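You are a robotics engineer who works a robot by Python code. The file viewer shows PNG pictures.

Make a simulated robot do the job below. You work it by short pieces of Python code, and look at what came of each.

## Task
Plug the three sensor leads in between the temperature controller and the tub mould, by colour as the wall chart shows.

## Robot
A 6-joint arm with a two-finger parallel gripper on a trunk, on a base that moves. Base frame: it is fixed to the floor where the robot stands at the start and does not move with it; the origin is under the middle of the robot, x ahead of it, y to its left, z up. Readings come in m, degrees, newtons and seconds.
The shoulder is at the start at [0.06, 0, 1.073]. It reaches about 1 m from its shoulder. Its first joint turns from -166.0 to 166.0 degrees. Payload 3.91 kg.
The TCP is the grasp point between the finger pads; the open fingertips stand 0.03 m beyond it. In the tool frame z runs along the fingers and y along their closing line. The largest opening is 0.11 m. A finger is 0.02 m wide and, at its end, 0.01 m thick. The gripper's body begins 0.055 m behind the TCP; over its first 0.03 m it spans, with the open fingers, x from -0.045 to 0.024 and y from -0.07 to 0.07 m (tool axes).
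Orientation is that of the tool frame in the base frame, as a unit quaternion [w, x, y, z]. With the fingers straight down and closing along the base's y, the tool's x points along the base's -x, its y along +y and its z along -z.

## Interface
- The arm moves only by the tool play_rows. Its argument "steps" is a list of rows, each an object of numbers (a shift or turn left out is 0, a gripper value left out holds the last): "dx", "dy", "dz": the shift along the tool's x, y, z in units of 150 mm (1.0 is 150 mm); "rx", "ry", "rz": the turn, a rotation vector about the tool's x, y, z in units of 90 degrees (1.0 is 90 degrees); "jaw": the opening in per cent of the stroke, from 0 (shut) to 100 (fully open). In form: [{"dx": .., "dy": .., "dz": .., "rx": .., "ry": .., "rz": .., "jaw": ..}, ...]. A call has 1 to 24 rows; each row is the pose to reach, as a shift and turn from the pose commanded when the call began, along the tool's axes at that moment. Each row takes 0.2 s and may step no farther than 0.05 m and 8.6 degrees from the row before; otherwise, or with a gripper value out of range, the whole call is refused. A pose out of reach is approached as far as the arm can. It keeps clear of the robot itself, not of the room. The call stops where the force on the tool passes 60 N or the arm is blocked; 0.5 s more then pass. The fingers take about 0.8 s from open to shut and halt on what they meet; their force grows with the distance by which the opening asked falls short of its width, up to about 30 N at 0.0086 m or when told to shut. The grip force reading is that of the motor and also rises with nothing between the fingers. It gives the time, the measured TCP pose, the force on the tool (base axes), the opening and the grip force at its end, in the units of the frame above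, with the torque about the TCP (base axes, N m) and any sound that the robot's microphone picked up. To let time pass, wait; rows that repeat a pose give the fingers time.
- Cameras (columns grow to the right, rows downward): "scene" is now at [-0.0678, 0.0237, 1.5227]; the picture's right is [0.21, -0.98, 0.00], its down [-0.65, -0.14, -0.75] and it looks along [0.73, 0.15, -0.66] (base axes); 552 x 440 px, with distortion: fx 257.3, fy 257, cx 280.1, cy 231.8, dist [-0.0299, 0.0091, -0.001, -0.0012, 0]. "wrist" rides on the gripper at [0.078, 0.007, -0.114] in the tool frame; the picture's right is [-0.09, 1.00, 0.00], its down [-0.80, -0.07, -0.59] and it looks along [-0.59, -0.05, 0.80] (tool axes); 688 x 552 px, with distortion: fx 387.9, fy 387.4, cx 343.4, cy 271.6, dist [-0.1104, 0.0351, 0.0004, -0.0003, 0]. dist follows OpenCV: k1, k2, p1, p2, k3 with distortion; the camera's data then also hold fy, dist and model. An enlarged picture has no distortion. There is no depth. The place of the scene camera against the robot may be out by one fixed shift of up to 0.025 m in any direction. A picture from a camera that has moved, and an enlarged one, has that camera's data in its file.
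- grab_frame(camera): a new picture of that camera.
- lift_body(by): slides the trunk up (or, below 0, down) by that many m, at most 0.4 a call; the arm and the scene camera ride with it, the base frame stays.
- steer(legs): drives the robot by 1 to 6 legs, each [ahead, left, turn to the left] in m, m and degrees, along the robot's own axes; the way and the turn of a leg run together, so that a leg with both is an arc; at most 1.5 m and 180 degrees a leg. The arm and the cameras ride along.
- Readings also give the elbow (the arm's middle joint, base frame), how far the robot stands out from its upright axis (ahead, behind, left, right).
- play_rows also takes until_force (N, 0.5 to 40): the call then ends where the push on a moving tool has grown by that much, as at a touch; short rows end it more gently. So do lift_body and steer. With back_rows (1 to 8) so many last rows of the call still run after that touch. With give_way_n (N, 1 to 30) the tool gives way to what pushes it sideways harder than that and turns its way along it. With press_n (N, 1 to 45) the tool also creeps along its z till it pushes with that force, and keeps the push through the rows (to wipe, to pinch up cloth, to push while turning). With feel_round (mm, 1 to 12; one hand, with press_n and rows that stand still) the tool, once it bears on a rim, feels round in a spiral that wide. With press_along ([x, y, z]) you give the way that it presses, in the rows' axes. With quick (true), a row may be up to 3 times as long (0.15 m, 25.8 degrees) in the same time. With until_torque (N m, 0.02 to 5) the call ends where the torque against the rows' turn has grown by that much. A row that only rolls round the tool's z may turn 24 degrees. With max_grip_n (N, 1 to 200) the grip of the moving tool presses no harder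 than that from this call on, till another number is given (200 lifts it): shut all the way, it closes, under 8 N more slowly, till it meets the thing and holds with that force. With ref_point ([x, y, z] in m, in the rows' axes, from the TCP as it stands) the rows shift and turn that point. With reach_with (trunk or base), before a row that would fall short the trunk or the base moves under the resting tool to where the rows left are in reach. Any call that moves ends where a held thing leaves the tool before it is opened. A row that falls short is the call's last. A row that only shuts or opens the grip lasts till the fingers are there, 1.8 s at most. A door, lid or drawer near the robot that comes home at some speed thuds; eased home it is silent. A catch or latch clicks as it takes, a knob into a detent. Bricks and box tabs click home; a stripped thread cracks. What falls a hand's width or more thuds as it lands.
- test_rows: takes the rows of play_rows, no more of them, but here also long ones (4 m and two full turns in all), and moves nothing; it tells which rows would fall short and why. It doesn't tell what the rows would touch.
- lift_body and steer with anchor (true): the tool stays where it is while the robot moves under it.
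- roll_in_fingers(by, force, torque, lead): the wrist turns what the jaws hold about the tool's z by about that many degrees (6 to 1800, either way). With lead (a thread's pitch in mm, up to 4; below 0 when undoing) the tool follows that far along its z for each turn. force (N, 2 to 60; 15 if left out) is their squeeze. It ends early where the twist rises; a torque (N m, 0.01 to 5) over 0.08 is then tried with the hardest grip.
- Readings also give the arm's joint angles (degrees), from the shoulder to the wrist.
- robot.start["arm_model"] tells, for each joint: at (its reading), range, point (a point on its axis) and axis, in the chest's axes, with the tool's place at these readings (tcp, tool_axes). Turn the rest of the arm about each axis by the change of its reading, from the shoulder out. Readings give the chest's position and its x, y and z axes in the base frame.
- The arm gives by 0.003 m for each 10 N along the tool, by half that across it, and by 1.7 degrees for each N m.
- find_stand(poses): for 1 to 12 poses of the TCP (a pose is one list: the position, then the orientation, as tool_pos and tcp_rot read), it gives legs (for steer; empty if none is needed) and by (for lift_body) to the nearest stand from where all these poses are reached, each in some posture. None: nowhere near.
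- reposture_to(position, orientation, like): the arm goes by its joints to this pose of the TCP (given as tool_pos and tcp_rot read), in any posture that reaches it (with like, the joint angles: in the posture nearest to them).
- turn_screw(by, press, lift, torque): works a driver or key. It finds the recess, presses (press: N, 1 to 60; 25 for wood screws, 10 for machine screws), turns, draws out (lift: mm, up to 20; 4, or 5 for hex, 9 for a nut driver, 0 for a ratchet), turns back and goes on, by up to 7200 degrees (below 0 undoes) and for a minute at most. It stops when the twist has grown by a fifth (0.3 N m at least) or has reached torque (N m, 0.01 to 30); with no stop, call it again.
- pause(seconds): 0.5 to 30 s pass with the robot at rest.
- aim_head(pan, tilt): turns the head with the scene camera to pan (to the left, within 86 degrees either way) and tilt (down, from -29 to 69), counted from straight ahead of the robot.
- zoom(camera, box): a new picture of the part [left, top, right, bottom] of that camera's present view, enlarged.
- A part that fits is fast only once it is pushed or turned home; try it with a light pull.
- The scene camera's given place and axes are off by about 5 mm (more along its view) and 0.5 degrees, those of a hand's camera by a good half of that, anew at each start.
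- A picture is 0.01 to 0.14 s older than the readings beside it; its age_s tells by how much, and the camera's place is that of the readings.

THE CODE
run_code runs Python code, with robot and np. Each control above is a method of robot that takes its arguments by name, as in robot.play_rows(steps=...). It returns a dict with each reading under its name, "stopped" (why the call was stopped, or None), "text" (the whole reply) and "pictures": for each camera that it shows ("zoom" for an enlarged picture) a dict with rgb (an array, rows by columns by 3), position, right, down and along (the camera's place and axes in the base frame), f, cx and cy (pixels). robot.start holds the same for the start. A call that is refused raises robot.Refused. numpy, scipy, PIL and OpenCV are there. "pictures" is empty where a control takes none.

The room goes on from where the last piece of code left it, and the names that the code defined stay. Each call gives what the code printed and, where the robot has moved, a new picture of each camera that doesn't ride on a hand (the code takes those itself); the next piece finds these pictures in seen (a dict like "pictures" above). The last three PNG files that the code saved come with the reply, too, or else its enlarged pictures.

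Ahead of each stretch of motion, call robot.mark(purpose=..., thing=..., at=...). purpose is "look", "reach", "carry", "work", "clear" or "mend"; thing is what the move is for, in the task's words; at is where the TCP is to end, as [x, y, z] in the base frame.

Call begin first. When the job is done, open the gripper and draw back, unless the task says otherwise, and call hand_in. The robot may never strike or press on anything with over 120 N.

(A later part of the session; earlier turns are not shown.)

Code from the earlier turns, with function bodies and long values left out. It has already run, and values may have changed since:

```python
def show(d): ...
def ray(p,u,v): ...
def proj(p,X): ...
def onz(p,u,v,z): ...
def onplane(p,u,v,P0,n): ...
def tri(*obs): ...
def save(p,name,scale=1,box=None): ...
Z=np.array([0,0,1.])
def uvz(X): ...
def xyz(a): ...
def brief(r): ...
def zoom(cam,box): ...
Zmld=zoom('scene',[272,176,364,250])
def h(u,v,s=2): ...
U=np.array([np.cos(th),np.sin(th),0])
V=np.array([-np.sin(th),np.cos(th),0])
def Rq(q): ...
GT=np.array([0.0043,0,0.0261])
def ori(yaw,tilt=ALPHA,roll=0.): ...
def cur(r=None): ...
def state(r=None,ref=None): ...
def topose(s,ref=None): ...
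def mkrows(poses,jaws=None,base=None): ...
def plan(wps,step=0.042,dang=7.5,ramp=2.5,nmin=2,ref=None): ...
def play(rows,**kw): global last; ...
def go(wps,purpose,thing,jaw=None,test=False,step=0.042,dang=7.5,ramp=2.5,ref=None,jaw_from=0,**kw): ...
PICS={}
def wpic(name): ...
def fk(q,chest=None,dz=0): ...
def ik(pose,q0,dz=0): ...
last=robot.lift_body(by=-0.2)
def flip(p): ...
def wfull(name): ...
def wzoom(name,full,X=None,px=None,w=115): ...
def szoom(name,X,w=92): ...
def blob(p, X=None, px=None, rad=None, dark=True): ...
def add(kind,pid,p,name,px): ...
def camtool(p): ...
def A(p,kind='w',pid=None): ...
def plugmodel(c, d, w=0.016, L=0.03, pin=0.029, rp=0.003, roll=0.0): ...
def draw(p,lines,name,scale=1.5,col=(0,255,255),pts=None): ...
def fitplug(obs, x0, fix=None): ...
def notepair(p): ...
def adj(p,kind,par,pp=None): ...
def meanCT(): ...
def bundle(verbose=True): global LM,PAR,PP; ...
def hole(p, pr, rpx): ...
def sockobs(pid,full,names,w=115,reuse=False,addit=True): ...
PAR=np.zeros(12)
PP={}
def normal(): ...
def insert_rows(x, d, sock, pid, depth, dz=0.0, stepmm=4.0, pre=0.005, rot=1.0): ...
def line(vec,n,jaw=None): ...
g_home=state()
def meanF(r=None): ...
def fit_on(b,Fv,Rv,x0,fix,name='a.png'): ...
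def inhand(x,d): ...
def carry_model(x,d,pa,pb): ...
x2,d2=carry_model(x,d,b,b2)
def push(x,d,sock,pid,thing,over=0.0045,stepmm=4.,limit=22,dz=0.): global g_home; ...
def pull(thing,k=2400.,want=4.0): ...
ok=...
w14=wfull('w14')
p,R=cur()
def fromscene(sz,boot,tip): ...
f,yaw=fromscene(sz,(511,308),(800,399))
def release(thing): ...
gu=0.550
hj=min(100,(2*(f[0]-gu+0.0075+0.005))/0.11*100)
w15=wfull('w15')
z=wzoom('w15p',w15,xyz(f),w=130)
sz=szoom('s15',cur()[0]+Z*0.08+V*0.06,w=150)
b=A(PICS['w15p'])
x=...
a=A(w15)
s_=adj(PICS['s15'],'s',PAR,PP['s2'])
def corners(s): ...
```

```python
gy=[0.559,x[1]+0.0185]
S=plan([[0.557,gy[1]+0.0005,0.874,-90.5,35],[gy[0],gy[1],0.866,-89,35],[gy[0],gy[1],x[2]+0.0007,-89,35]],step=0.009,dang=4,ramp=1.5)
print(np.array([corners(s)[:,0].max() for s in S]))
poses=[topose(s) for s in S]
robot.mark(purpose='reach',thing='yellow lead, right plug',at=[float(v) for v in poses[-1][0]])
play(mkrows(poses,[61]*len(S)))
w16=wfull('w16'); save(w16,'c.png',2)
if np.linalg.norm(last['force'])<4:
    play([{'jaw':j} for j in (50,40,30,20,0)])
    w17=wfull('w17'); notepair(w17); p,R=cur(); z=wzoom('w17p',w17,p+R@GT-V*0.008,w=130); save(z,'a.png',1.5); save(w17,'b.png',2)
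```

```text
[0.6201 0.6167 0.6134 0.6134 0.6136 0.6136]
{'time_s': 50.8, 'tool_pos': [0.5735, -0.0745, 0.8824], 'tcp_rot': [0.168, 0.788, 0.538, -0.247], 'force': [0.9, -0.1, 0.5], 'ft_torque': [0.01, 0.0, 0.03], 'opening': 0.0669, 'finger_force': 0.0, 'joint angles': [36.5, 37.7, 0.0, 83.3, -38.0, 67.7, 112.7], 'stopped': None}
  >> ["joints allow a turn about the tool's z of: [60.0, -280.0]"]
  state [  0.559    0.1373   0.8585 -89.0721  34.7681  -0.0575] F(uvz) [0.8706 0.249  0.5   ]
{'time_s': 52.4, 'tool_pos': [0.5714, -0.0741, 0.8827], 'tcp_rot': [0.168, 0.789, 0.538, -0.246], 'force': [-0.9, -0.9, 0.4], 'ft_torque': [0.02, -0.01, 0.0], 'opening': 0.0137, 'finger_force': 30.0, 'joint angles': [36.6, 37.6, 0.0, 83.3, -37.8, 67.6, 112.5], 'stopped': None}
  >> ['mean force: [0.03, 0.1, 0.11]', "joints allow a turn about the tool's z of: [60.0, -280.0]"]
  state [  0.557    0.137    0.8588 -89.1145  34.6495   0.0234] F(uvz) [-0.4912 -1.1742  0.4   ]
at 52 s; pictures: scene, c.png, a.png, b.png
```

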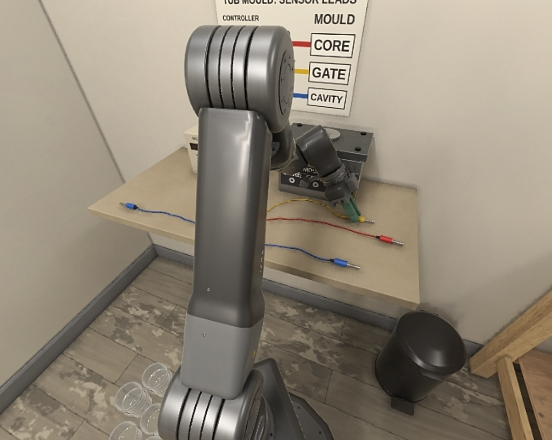

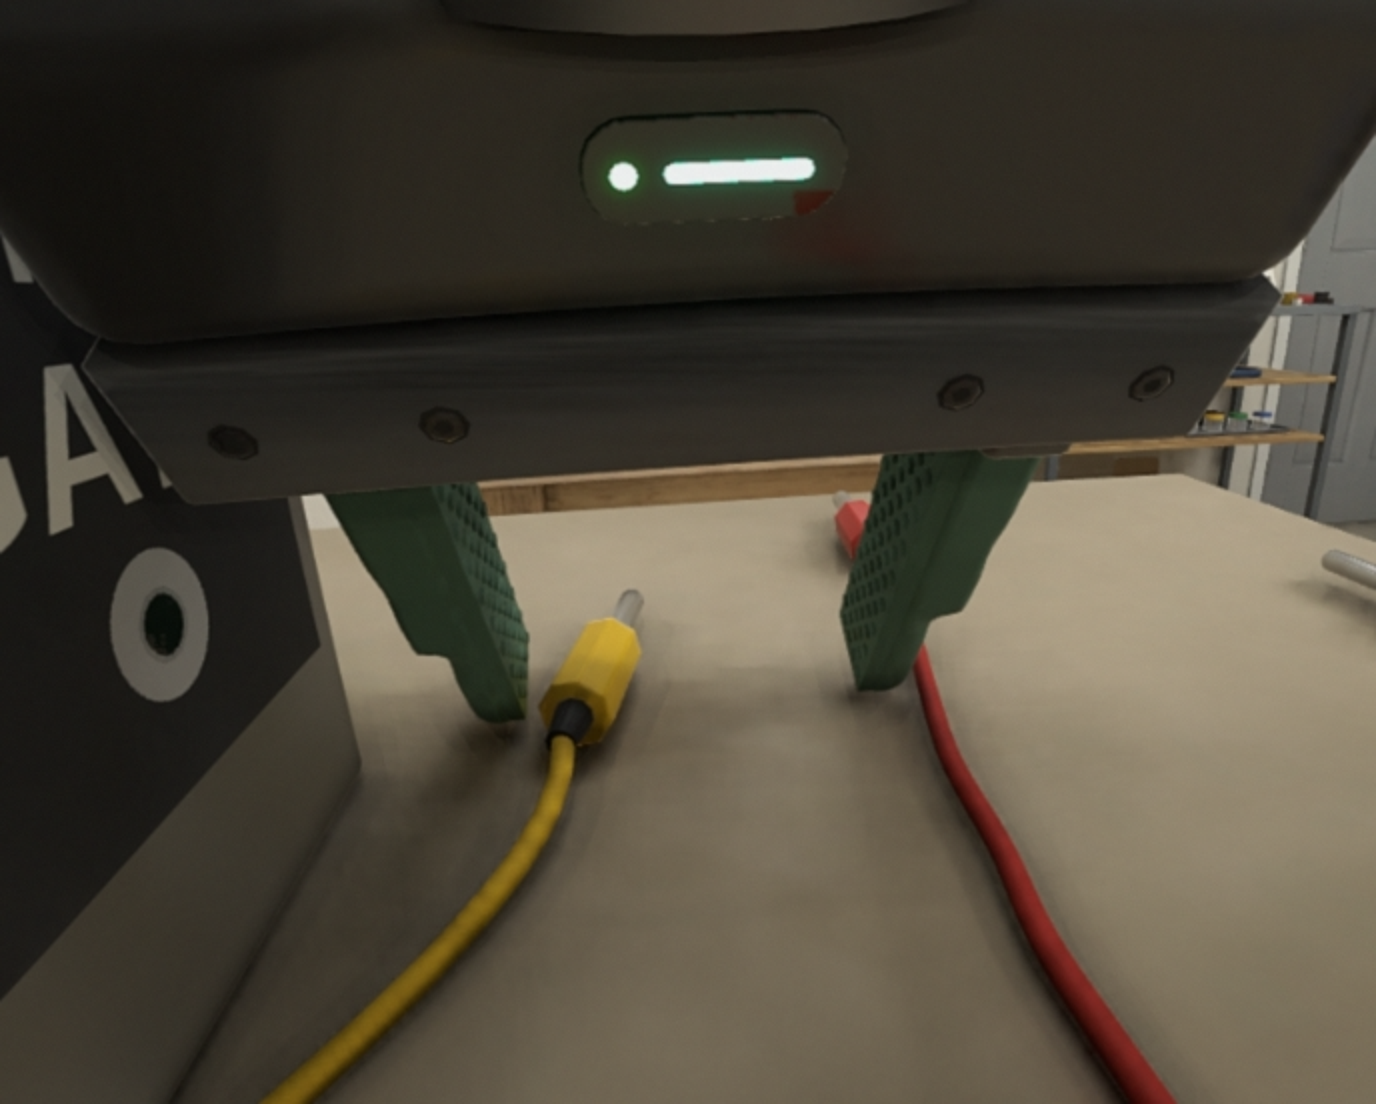

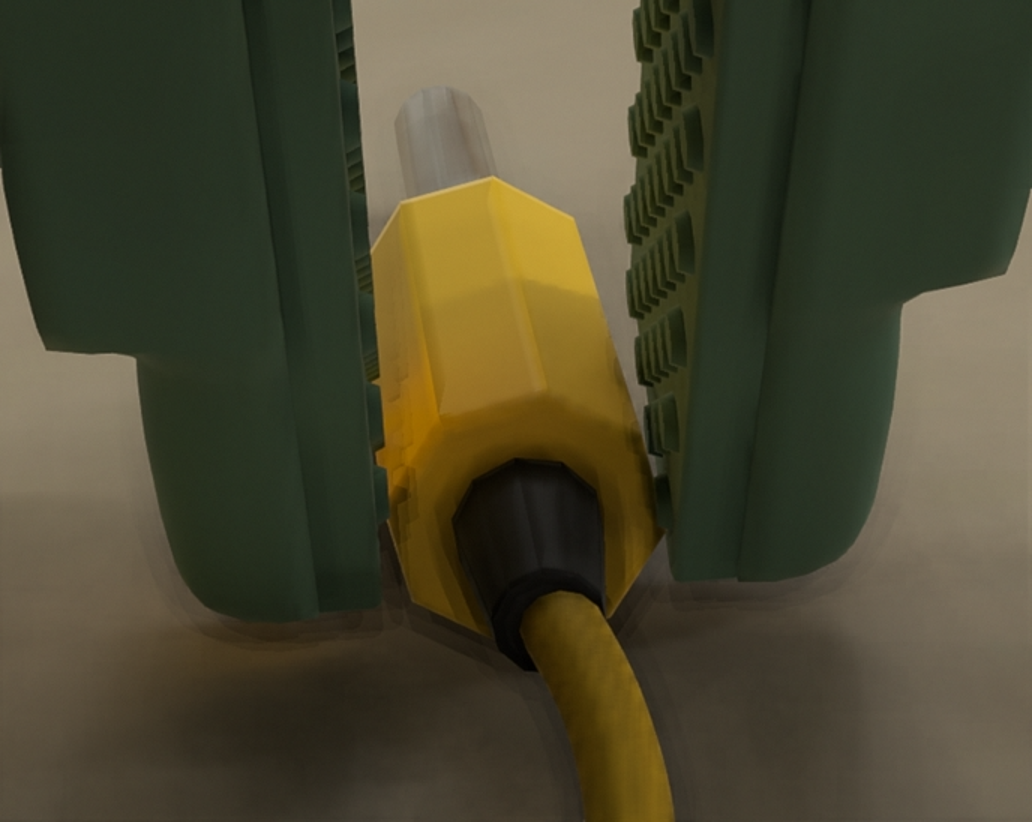

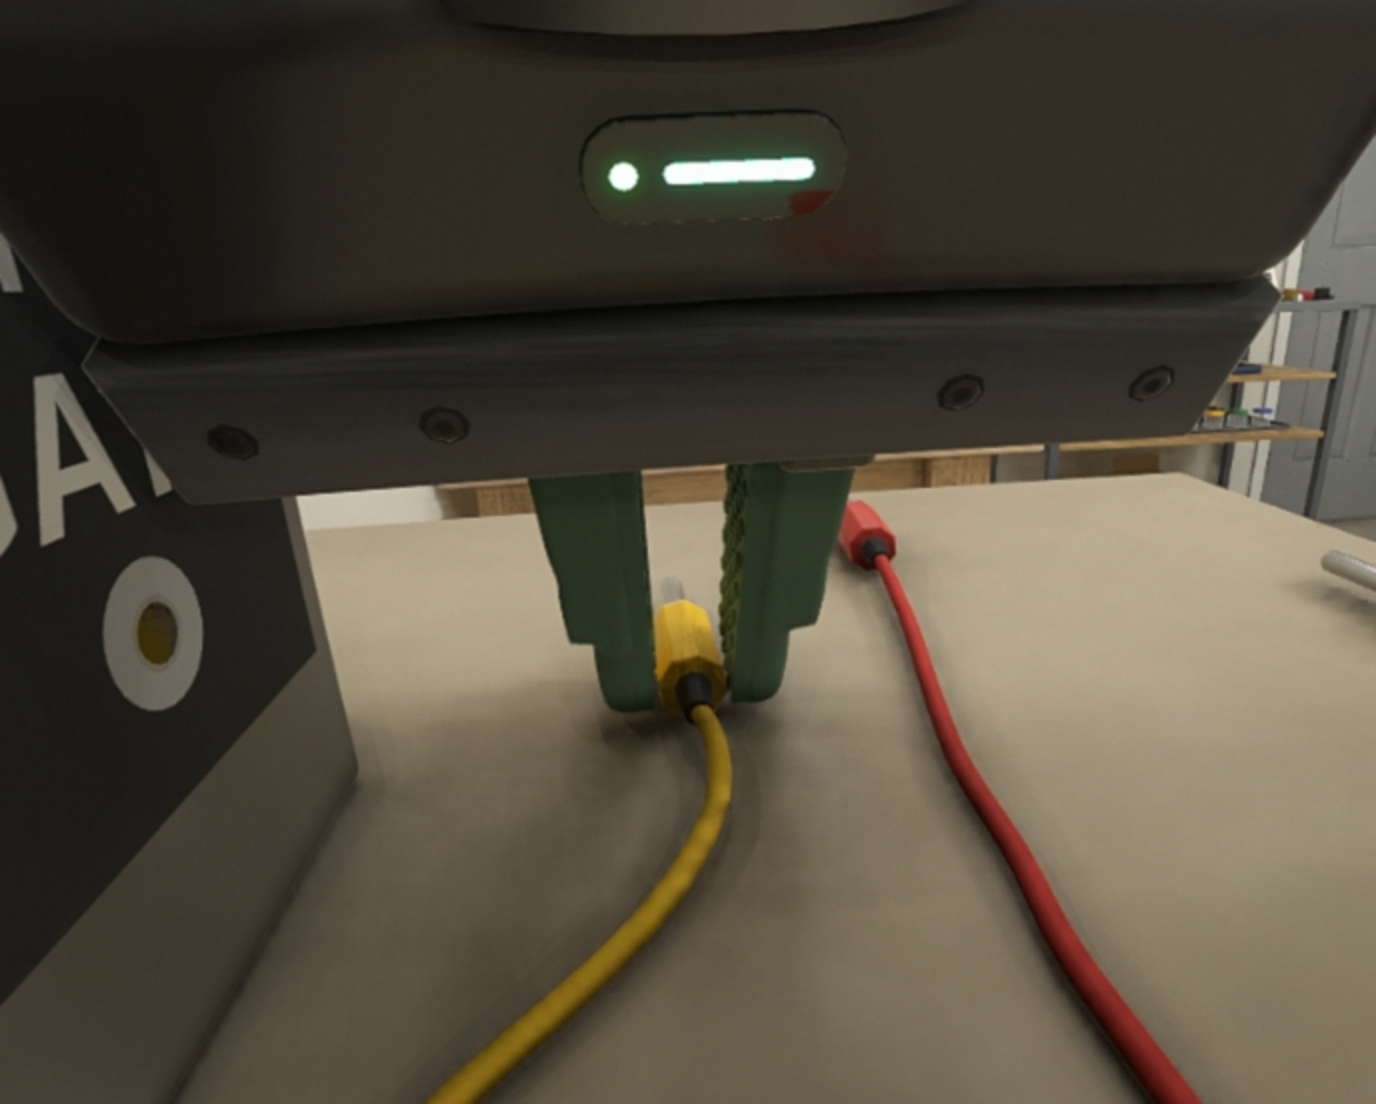

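```python
b=A(PICS['w17p'])
x,d=fit_on(b,{1:(401,203),2:(494,177),3:(574,218)},{1:(441,417),2:(548,393),3:(641,438),4:(664,535),7:(412,601)},[0.558,0.116,0.857,-87,0,-12,0.0137,0.0292],{})
e=inhand(x,d)
```

```text
fit [  0.5585   0.1099   0.8565 -87.3805   0.1088 -10.5386   0.0137   0.0292] rms 0.8015918314198426
front rel G: fwd 0.0271 left 0.0011 up -0.0021; yaw 1.73 pitch 0.46
at 52 s; pictures: a.png
```

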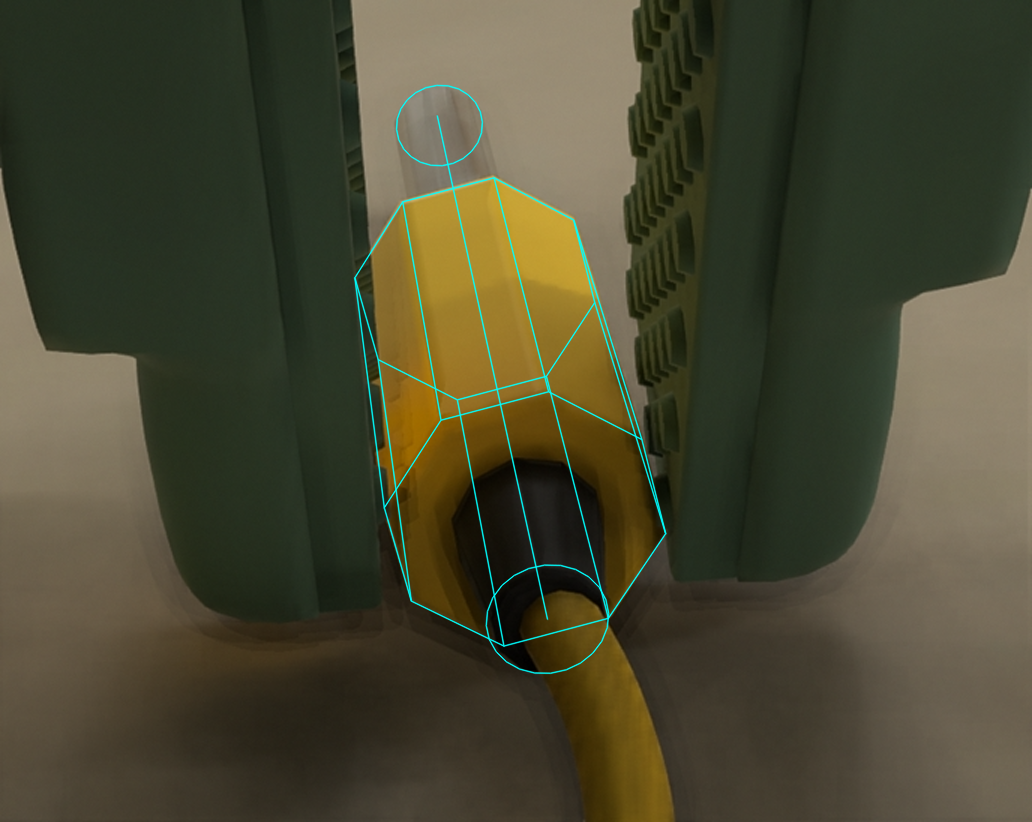

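```python
p,R=cur(); fw=xyz([np.cos(np.radians(-89)),np.sin(np.radians(-89)),0]); mv=fw*0.0095-Z*0.0014-U*0.001
robot.mark(purpose='mend',thing='yellow lead, right plug',at=[float(v) for v in p+mv])
play(mkrows([(p,R),(p+mv*0.1,R),(p+mv*0.6,R),(p+mv,R)],[18,18,18,18]))
w18=wfull('w18'); p,R=cur(); z=wzoom('w18p',w18,p+R@GT-V*0.008,w=130); save(z,'b.png',1.5)
play([{'jaw':0}])
w19=wfull('w19'); notepair(w19); p,R=cur(); z=wzoom('w19p',w19,p+R@GT-V*0.008,w=130); save(z,'a.png',1.5)
```

```text
{'time_s': 54.1, 'tool_pos': [0.5686, -0.0827, 0.881], 'tcp_rot': [0.169, 0.788, 0.539, -0.246], 'force': [0.5, 0.4, 0.2], 'ft_torque': [0.0, 0.0, -0.03], 'opening': 0.0197, 'finger_force': 0.6, 'joint angles': [37.7, 37.7, 0.0, 83.6, -38.0, 66.8, 112.0], 'stopped': None}
  >> ["joints allow a turn about the tool's z of: [60.0, -280.0]"]
  state [  0.5577   0.1279   0.8571 -88.9343  34.7202   0.0662] F(uvz) [0.3108 0.5598 0.2   ]
{'time_s': 54.9, 'tool_pos': [0.5685, -0.0817, 0.8799], 'tcp_rot': [0.17, 0.787, 0.538, -0.249], 'force': [-0.2, 0.3, -0.1], 'ft_torque': [0.0, 0.03, 0.02], 'opening': 0.0137, 'finger_force': 30.3, 'joint angles': [37.5, 37.7, 0.0, 83.8, -38.5, 66.8, 112.5], 'stopped': None}
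  >> ['mean force: [0.1, -0.01, 0.02]', "joints allow a turn about the tool's z of: [60.0, -280.0]"]
  state [  0.5572   0.1286   0.8561 -88.9925  35.1004  -0.0197] F(uvz) [-0.2989  0.2017 -0.1   ]
at 55 s; pictures: scene, b.png, a.png
```

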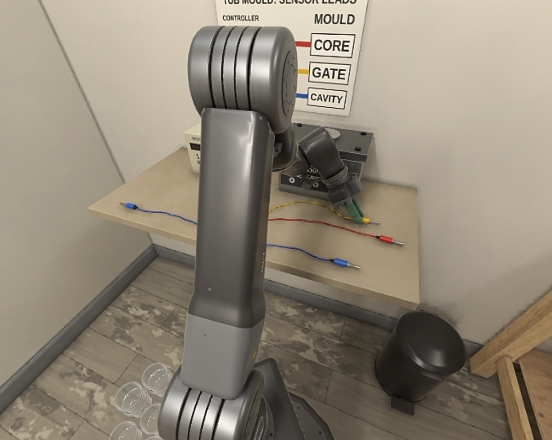

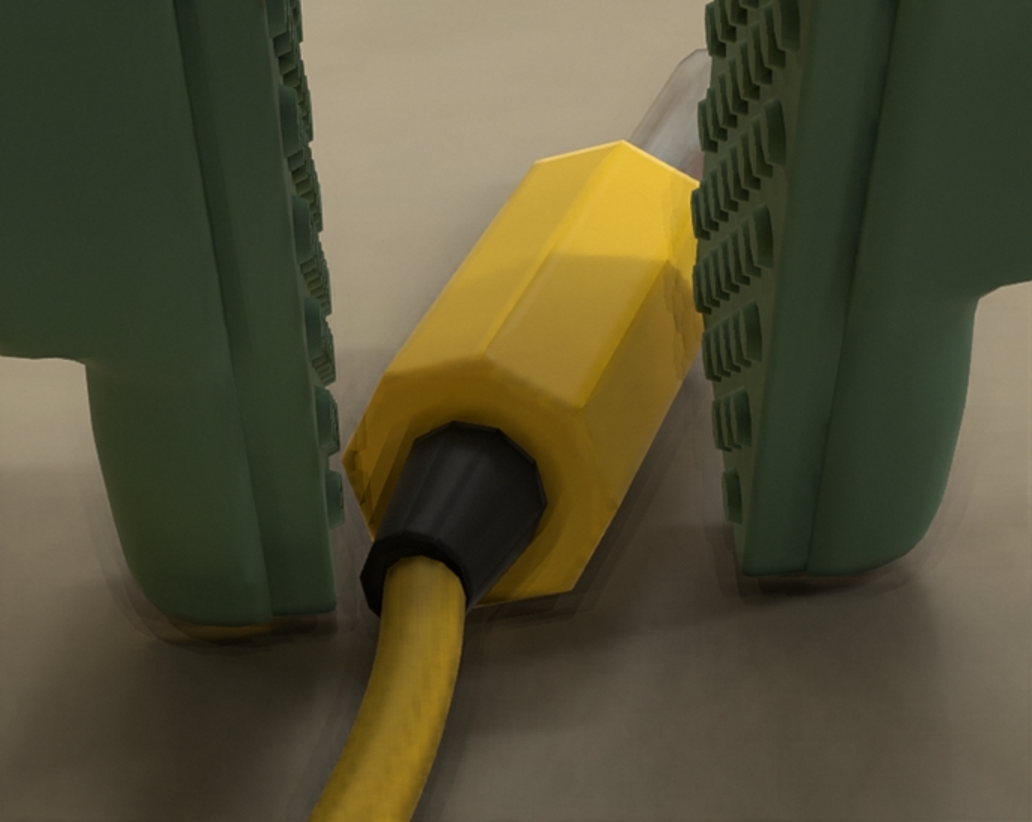

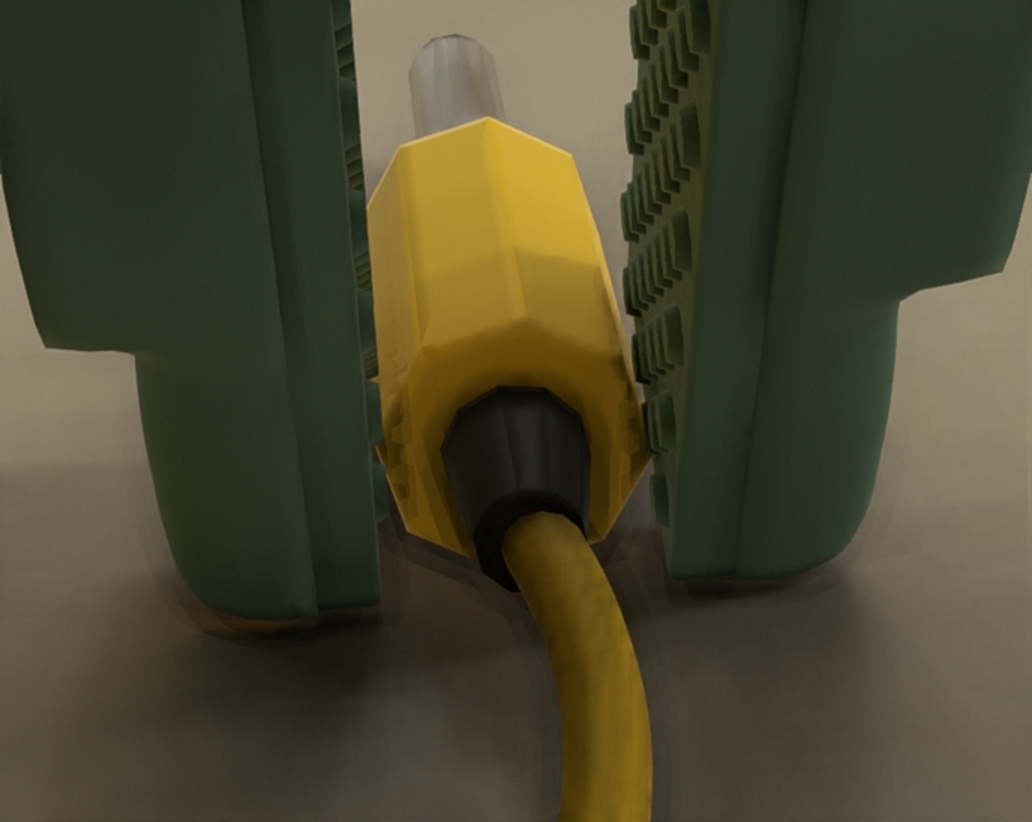

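```python
b=A(PICS['w19p'])
x,d=fit_on(b,{1:(399,148),2:(488,116),3:(572,155)},{1:(422,348),2:(523,319),4:(648,456),5:(604,539),7:(408,533)},[0.558,0.10,0.857,-87,0,-12,0.0137,0.0292],{},'c.png')
e=inhand(x,d); s=state()
print(corners([0.543,0.098,s[2],-98,35,0]))
go([[0.543,0.098,s[2]+0.0004,-98,35]],'mend','yellow lead, right plug',step=0.012,dang=4,ramp=1.5)
play([{'jaw':17}])
w20=wfull('w20'); notepair(w20); p,R=cur(); z=wzoom('w20p',w20,p+R@GT-V*0.012,w=130); save(z,'a.png',1.5); save(w20,'b.png',2)
```

```text
fit [  0.5582   0.0973   0.8559 -89.1453   0.3173 -14.7472   0.0137   0.0292] rms 1.2556176126076308
front rel G: fwd 0.0314 left 0.0004 up -0.0002; yaw -0.15 pitch 0.22
[[0.6009 0.1151 0.9376]
 [0.6057 0.1492 0.9867]
 [0.606  0.1508 0.9124]
 [0.6107 0.1848 0.9615]]
{'time_s': 56.3, 'tool_pos': [0.5447, -0.1064, 0.8808], 'tcp_rot': [0.148, 0.828, 0.475, -0.258], 'force': [-0.2, -0.4, 0.2], 'ft_torque': [0.01, 0.0, 0.04], 'opening': 0.0137, 'finger_force': 30.2, 'joint angles': [41.0, 38.3, 0.0, 82.1, -36.5, 70.4, 115.6], 'stopped': None}
  >> ["joints allow a turn about the tool's z of: [50.0, -280.0]"]
  state [  0.5428   0.0971   0.8569 -98.0169  34.6131  -0.0007] F(uvz) [-0.0333 -0.446   0.2   ]
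{'time_s': 57.0, 'tool_pos': [0.5452, -0.1065, 0.881], 'tcp_rot': [0.148, 0.828, 0.475, -0.258], 'force': [-0.1, 0.0, -0.5], 'ft_torque': [-0.02, -0.03, 0.01], 'opening': 0.0187, 'finger_force': 0.1, 'joint angles': [40.9, 38.4, 0.0, 81.9, -36.5, 70.6, 115.6], 'stopped': None}
  >> ['mean force: [-0.18, -0.12, -0.19]', "joints allow a turn about the tool's z of: [50.0, -280.0]"]
  state [  0.5433   0.0972   0.8571 -98.0169  34.6131  -0.0007] F(uvz) [-0.0925 -0.0379 -0.5   ]
at 57 s; pictures: scene, c.png, a.png, b.png
```

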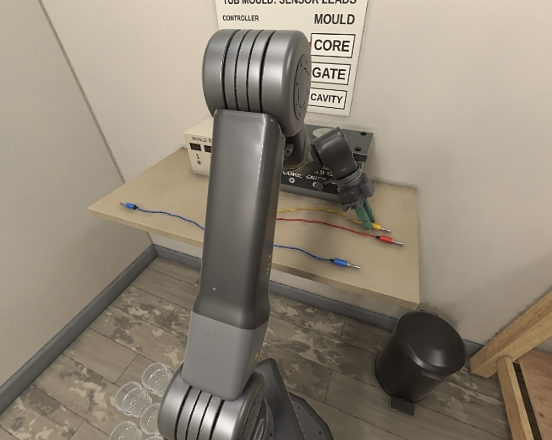

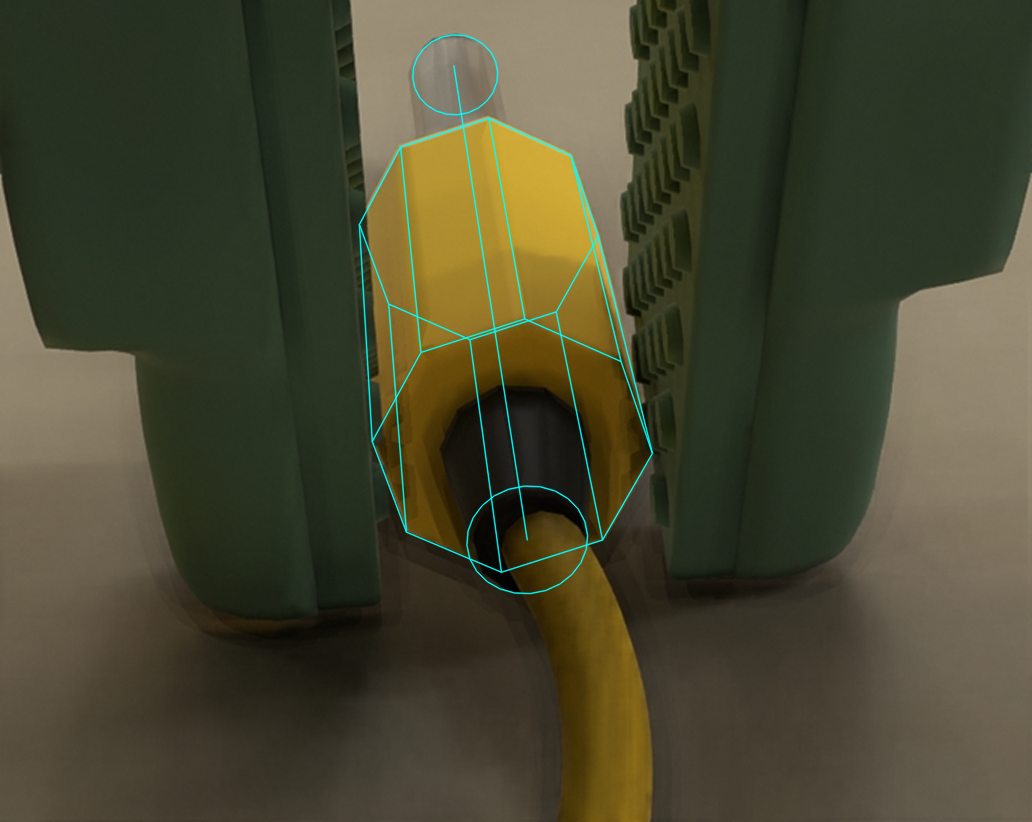

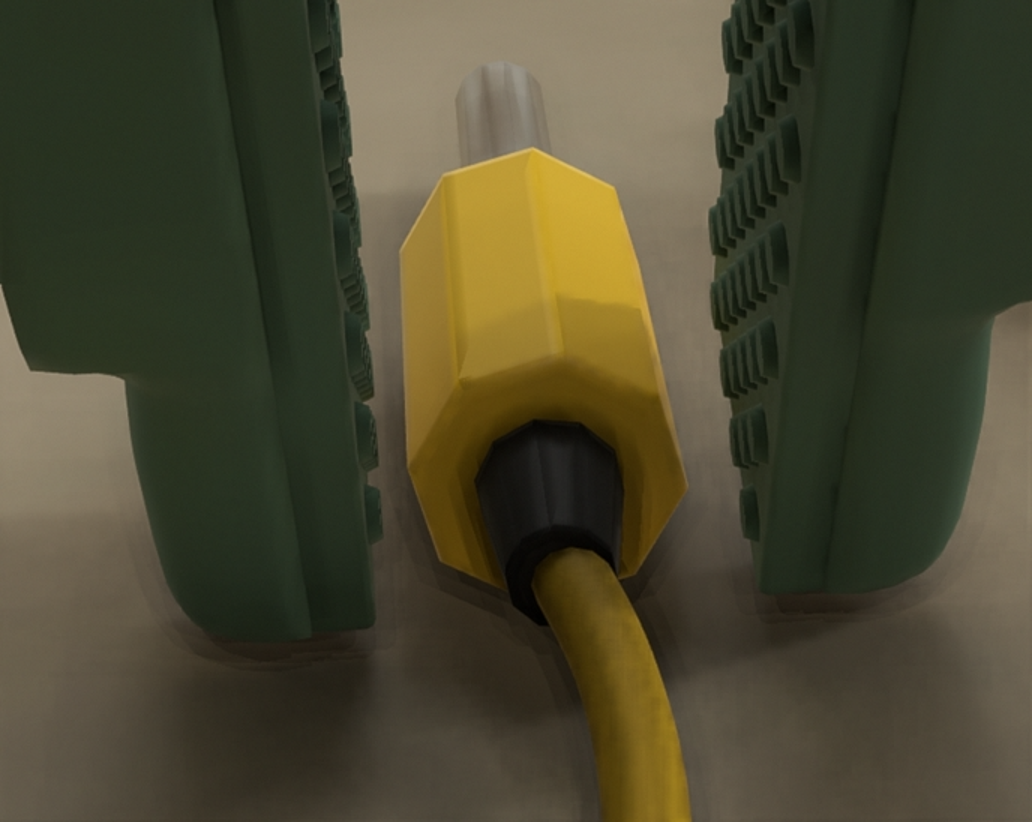

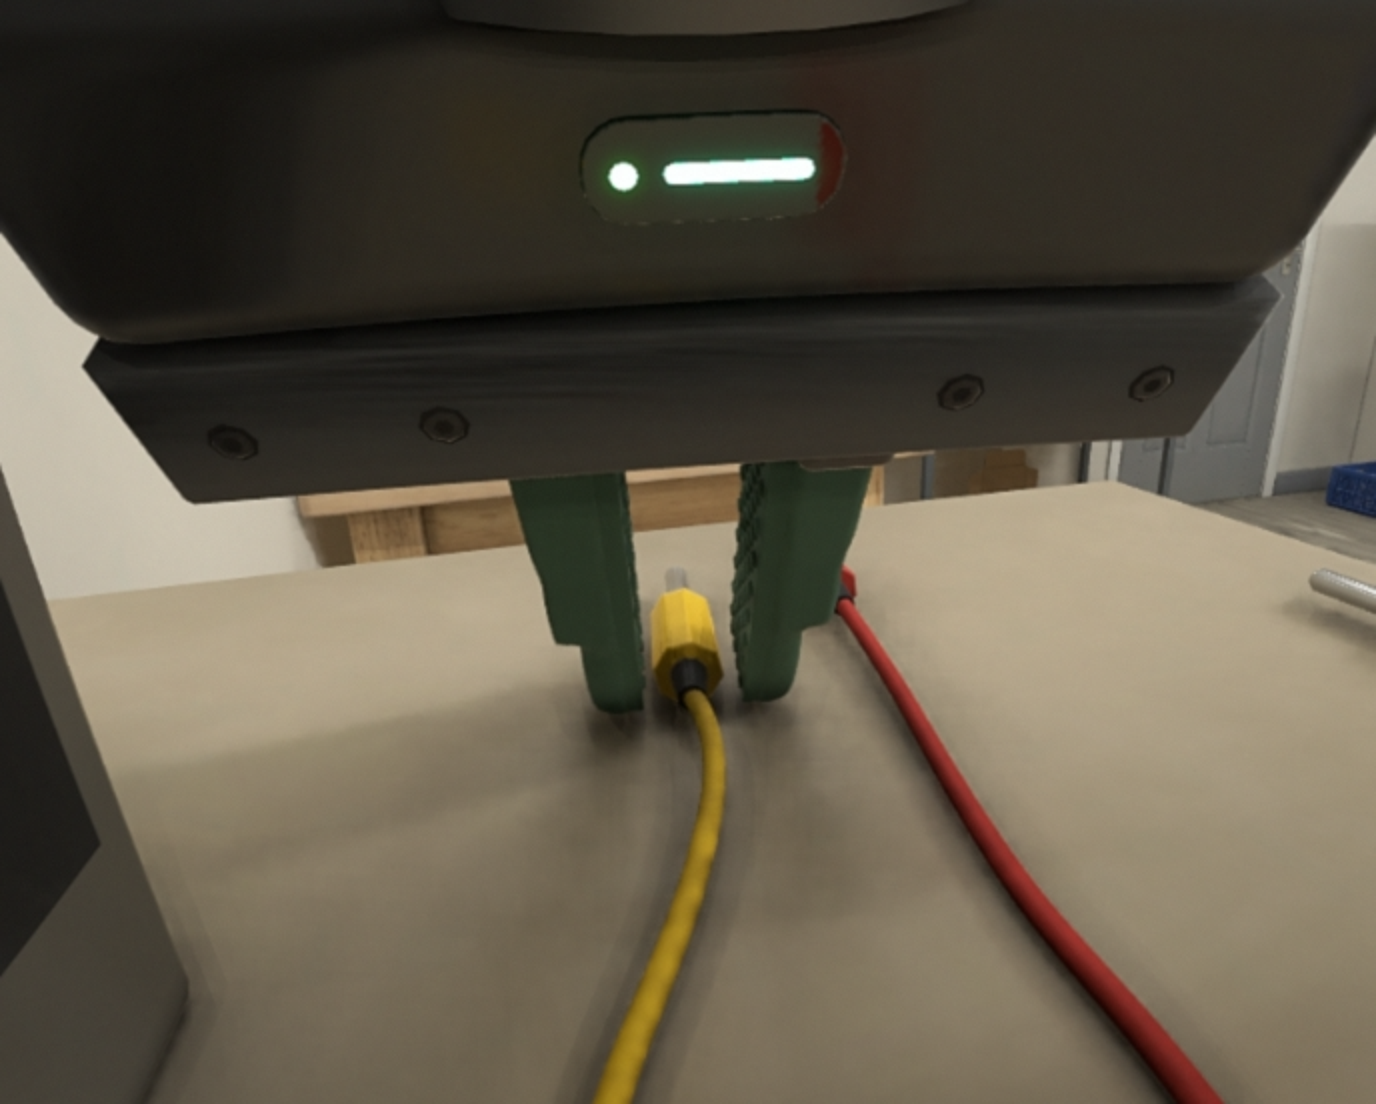

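```python
b=A(PICS['w20p'])
x,d=fit_on(b,{0:(400,253),1:(443,176),2:(534,148),3:(616,187)},{0:(408,466),1:(460,381),2:(560,354),3:(657,393),4:(687,487),5:(635,574),7:(440,561)},[0.54,0.067,0.857,-98,0,-12,0.0137,0.0292],{},'c.png')
e=inhand(x,d)
p,R=cur(); fw=xyz([np.cos(np.radians(-98)),np.sin(np.radians(-98)),0]); mv=fw*(e[0]-0.0175)
robot.mark(purpose='mend',thing='yellow lead, right plug',at=[float(v) for v in p+mv])
play(mkrows([(p+mv*0.3,R),(p+mv*0.75,R),(p+mv,R),(p+mv,R)],[None,None,None,0]))
w21=wfull('w21'); notepair(w21); p,R=cur(); z=wzoom('w21p',w21,p+R@GT-V*0.008,w=130); save(z,'a.png',1.5)
```

```text
fit [  0.5391   0.0662   0.8567 -98.9473  -0.1526 -13.715    0.0137   0.0292] rms 0.9696077778767027
front rel G: fwd 0.0313 left 0.0002 up -0.0002; yaw -0.93 pitch 0.23
{'time_s': 58.4, 'tool_pos': [0.5381, -0.1186, 0.8809], 'tcp_rot': [0.147, 0.828, 0.475, -0.259], 'force': [0.2, -0.3, -0.3], 'ft_torque': [0.0, 0.04, 0.01], 'opening': 0.0136, 'finger_force': 30.0, 'joint angles': [42.4, 38.4, 0.0, 82.1, -36.8, 69.7, 114.5], 'stopped': None}
  >> ["joints allow a turn about the tool's z of: [50.0, -280.0]"]
  state [  0.5412   0.0833   0.857  -98.0635  34.6536  -0.15  ] F(uvz) [ 0.2989 -0.2017 -0.3   ]
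at 58 s; pictures: scene, c.png, a.png
```

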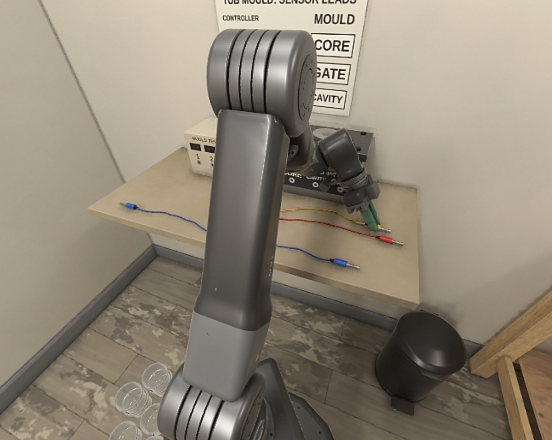

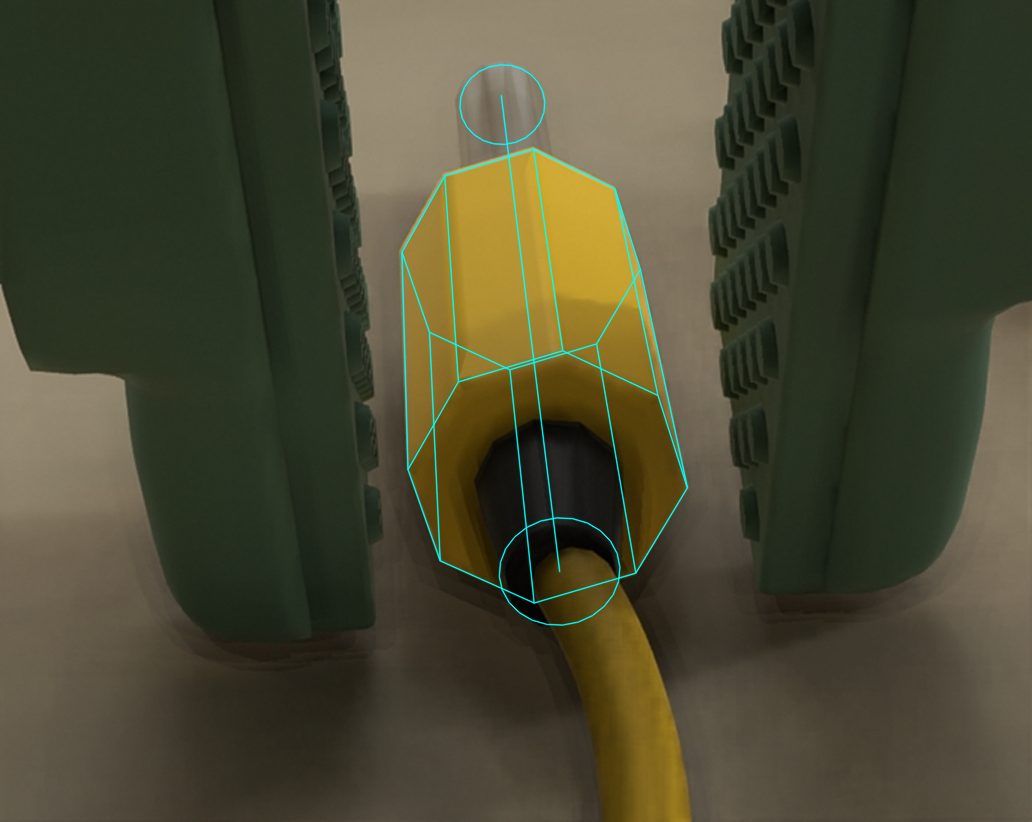

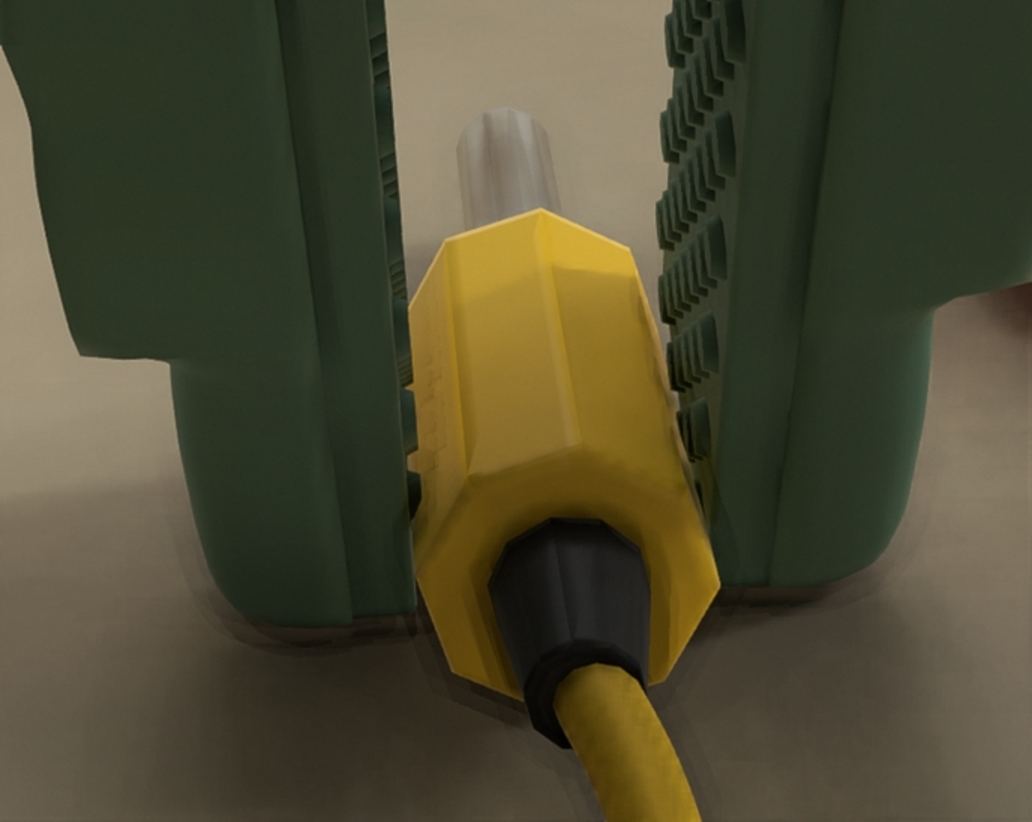

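```python
b=A(PICS['w21p'])
x,d=fit_on(b,{1:(444,240),2:(541,208),3:(630,248)},{0:(417,573),1:(470,476),2:(580,445),4:(720,586),5:(666,680),7:(451,672)},[0.54,0.067,0.857,-98,0,-12,0.0137,0.0292],{},'c.png')
e=inhand(x,d)
sG=uvz(LM['GATE'])
go([[0.534,0.086,0.880,-90,35],[0.515,0.13,0.900,-48,35],[0.535,0.188,0.901,-8,35],[sG[0]-e[0]-0.030-0.013,sG[1]-e[1],sG[2]-e[2],-0.2,35]],'carry','yellow lead, right plug',step=0.03,dang=7)
w22=wfull('w22'); notepair(w22); save(w22,'a.png',2)
p,R=cur(); z=wzoom('w22p',w22,p+R@GT+U*0.018,w=130); save(z,'b.png',1.5)
o=sockobs('w22',w22,['CORE','CAVITY']); bundle()
```

```text
fit [  0.5387   0.0667   0.8567 -98.2288  -0.1995 -14.721    0.0137   0.0292] rms 0.8332632994683644
front rel G: fwd 0.0168 left -0.0001 up -0.0002; yaw -0.16 pitch 0.15
{'time_s': 62.2, 'tool_pos': [0.5851, -0.0261, 0.9236], 'tcp_rot': [0.296, 0.186, 0.935, -0.059], 'force': [0.2, -0.2, -0.8], 'ft_torque': [0.0, 0.04, -0.03], 'opening': 0.0136, 'finger_force': 30.0, 'joint angles': [42.3, 20.6, 0.0, 95.3, -0.4, 29.0, 0.6], 'stopped': None}
  >> ["joints allow a turn about the tool's z of: [170.0, -170.0]"]
  state [ 0.5627  0.1978  0.8998 -0.206  35.1357 -0.0125] F(uvz) [ 0.2609 -0.1092 -0.8   ]
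w22 CORE got [368.2 285.4] dia mm [6.4  8.21] inl 0.97 off mm [1.72 1.59]
w22 CAVITY got [364.  288.6] dia mm [6.7  7.73] inl 0.97 off mm [1.31 1.64]
cost 18.4 222 wrist [-0.3275  0.0212 -0.5833] [0.2325 0.1011 0.1901] sd [0.4232 0.4704 0.421 ] scene [11.8475  9.4552  9.0034] [ 0.0486 -0.2784  0.0817]
1 [0.6252 0.6844 0.8993] [0.6 0.5 0.5]
2 [0.625  0.6294 0.8993] [0.5 0.4 0.5]
3 [0.6248 0.5743 0.8993] [0.5 0.4 0.5]
4 [0.6246 0.5193 0.8993] [0.6 0.4 0.5]
CAVITY [0.6235 0.2715 0.8993] [0.9 0.5 0.5]
CORE [0.6239 0.3466 0.8993] [0.7 0.5 0.5]
GATE [0.6231 0.1965 0.8993] [1.1 0.6 0.5]
rLboot [0.5327 0.6539 0.8564] [0.7 0.4 0.7]
at 62 s; pictures: scene, c.png, a.png, b.png
```

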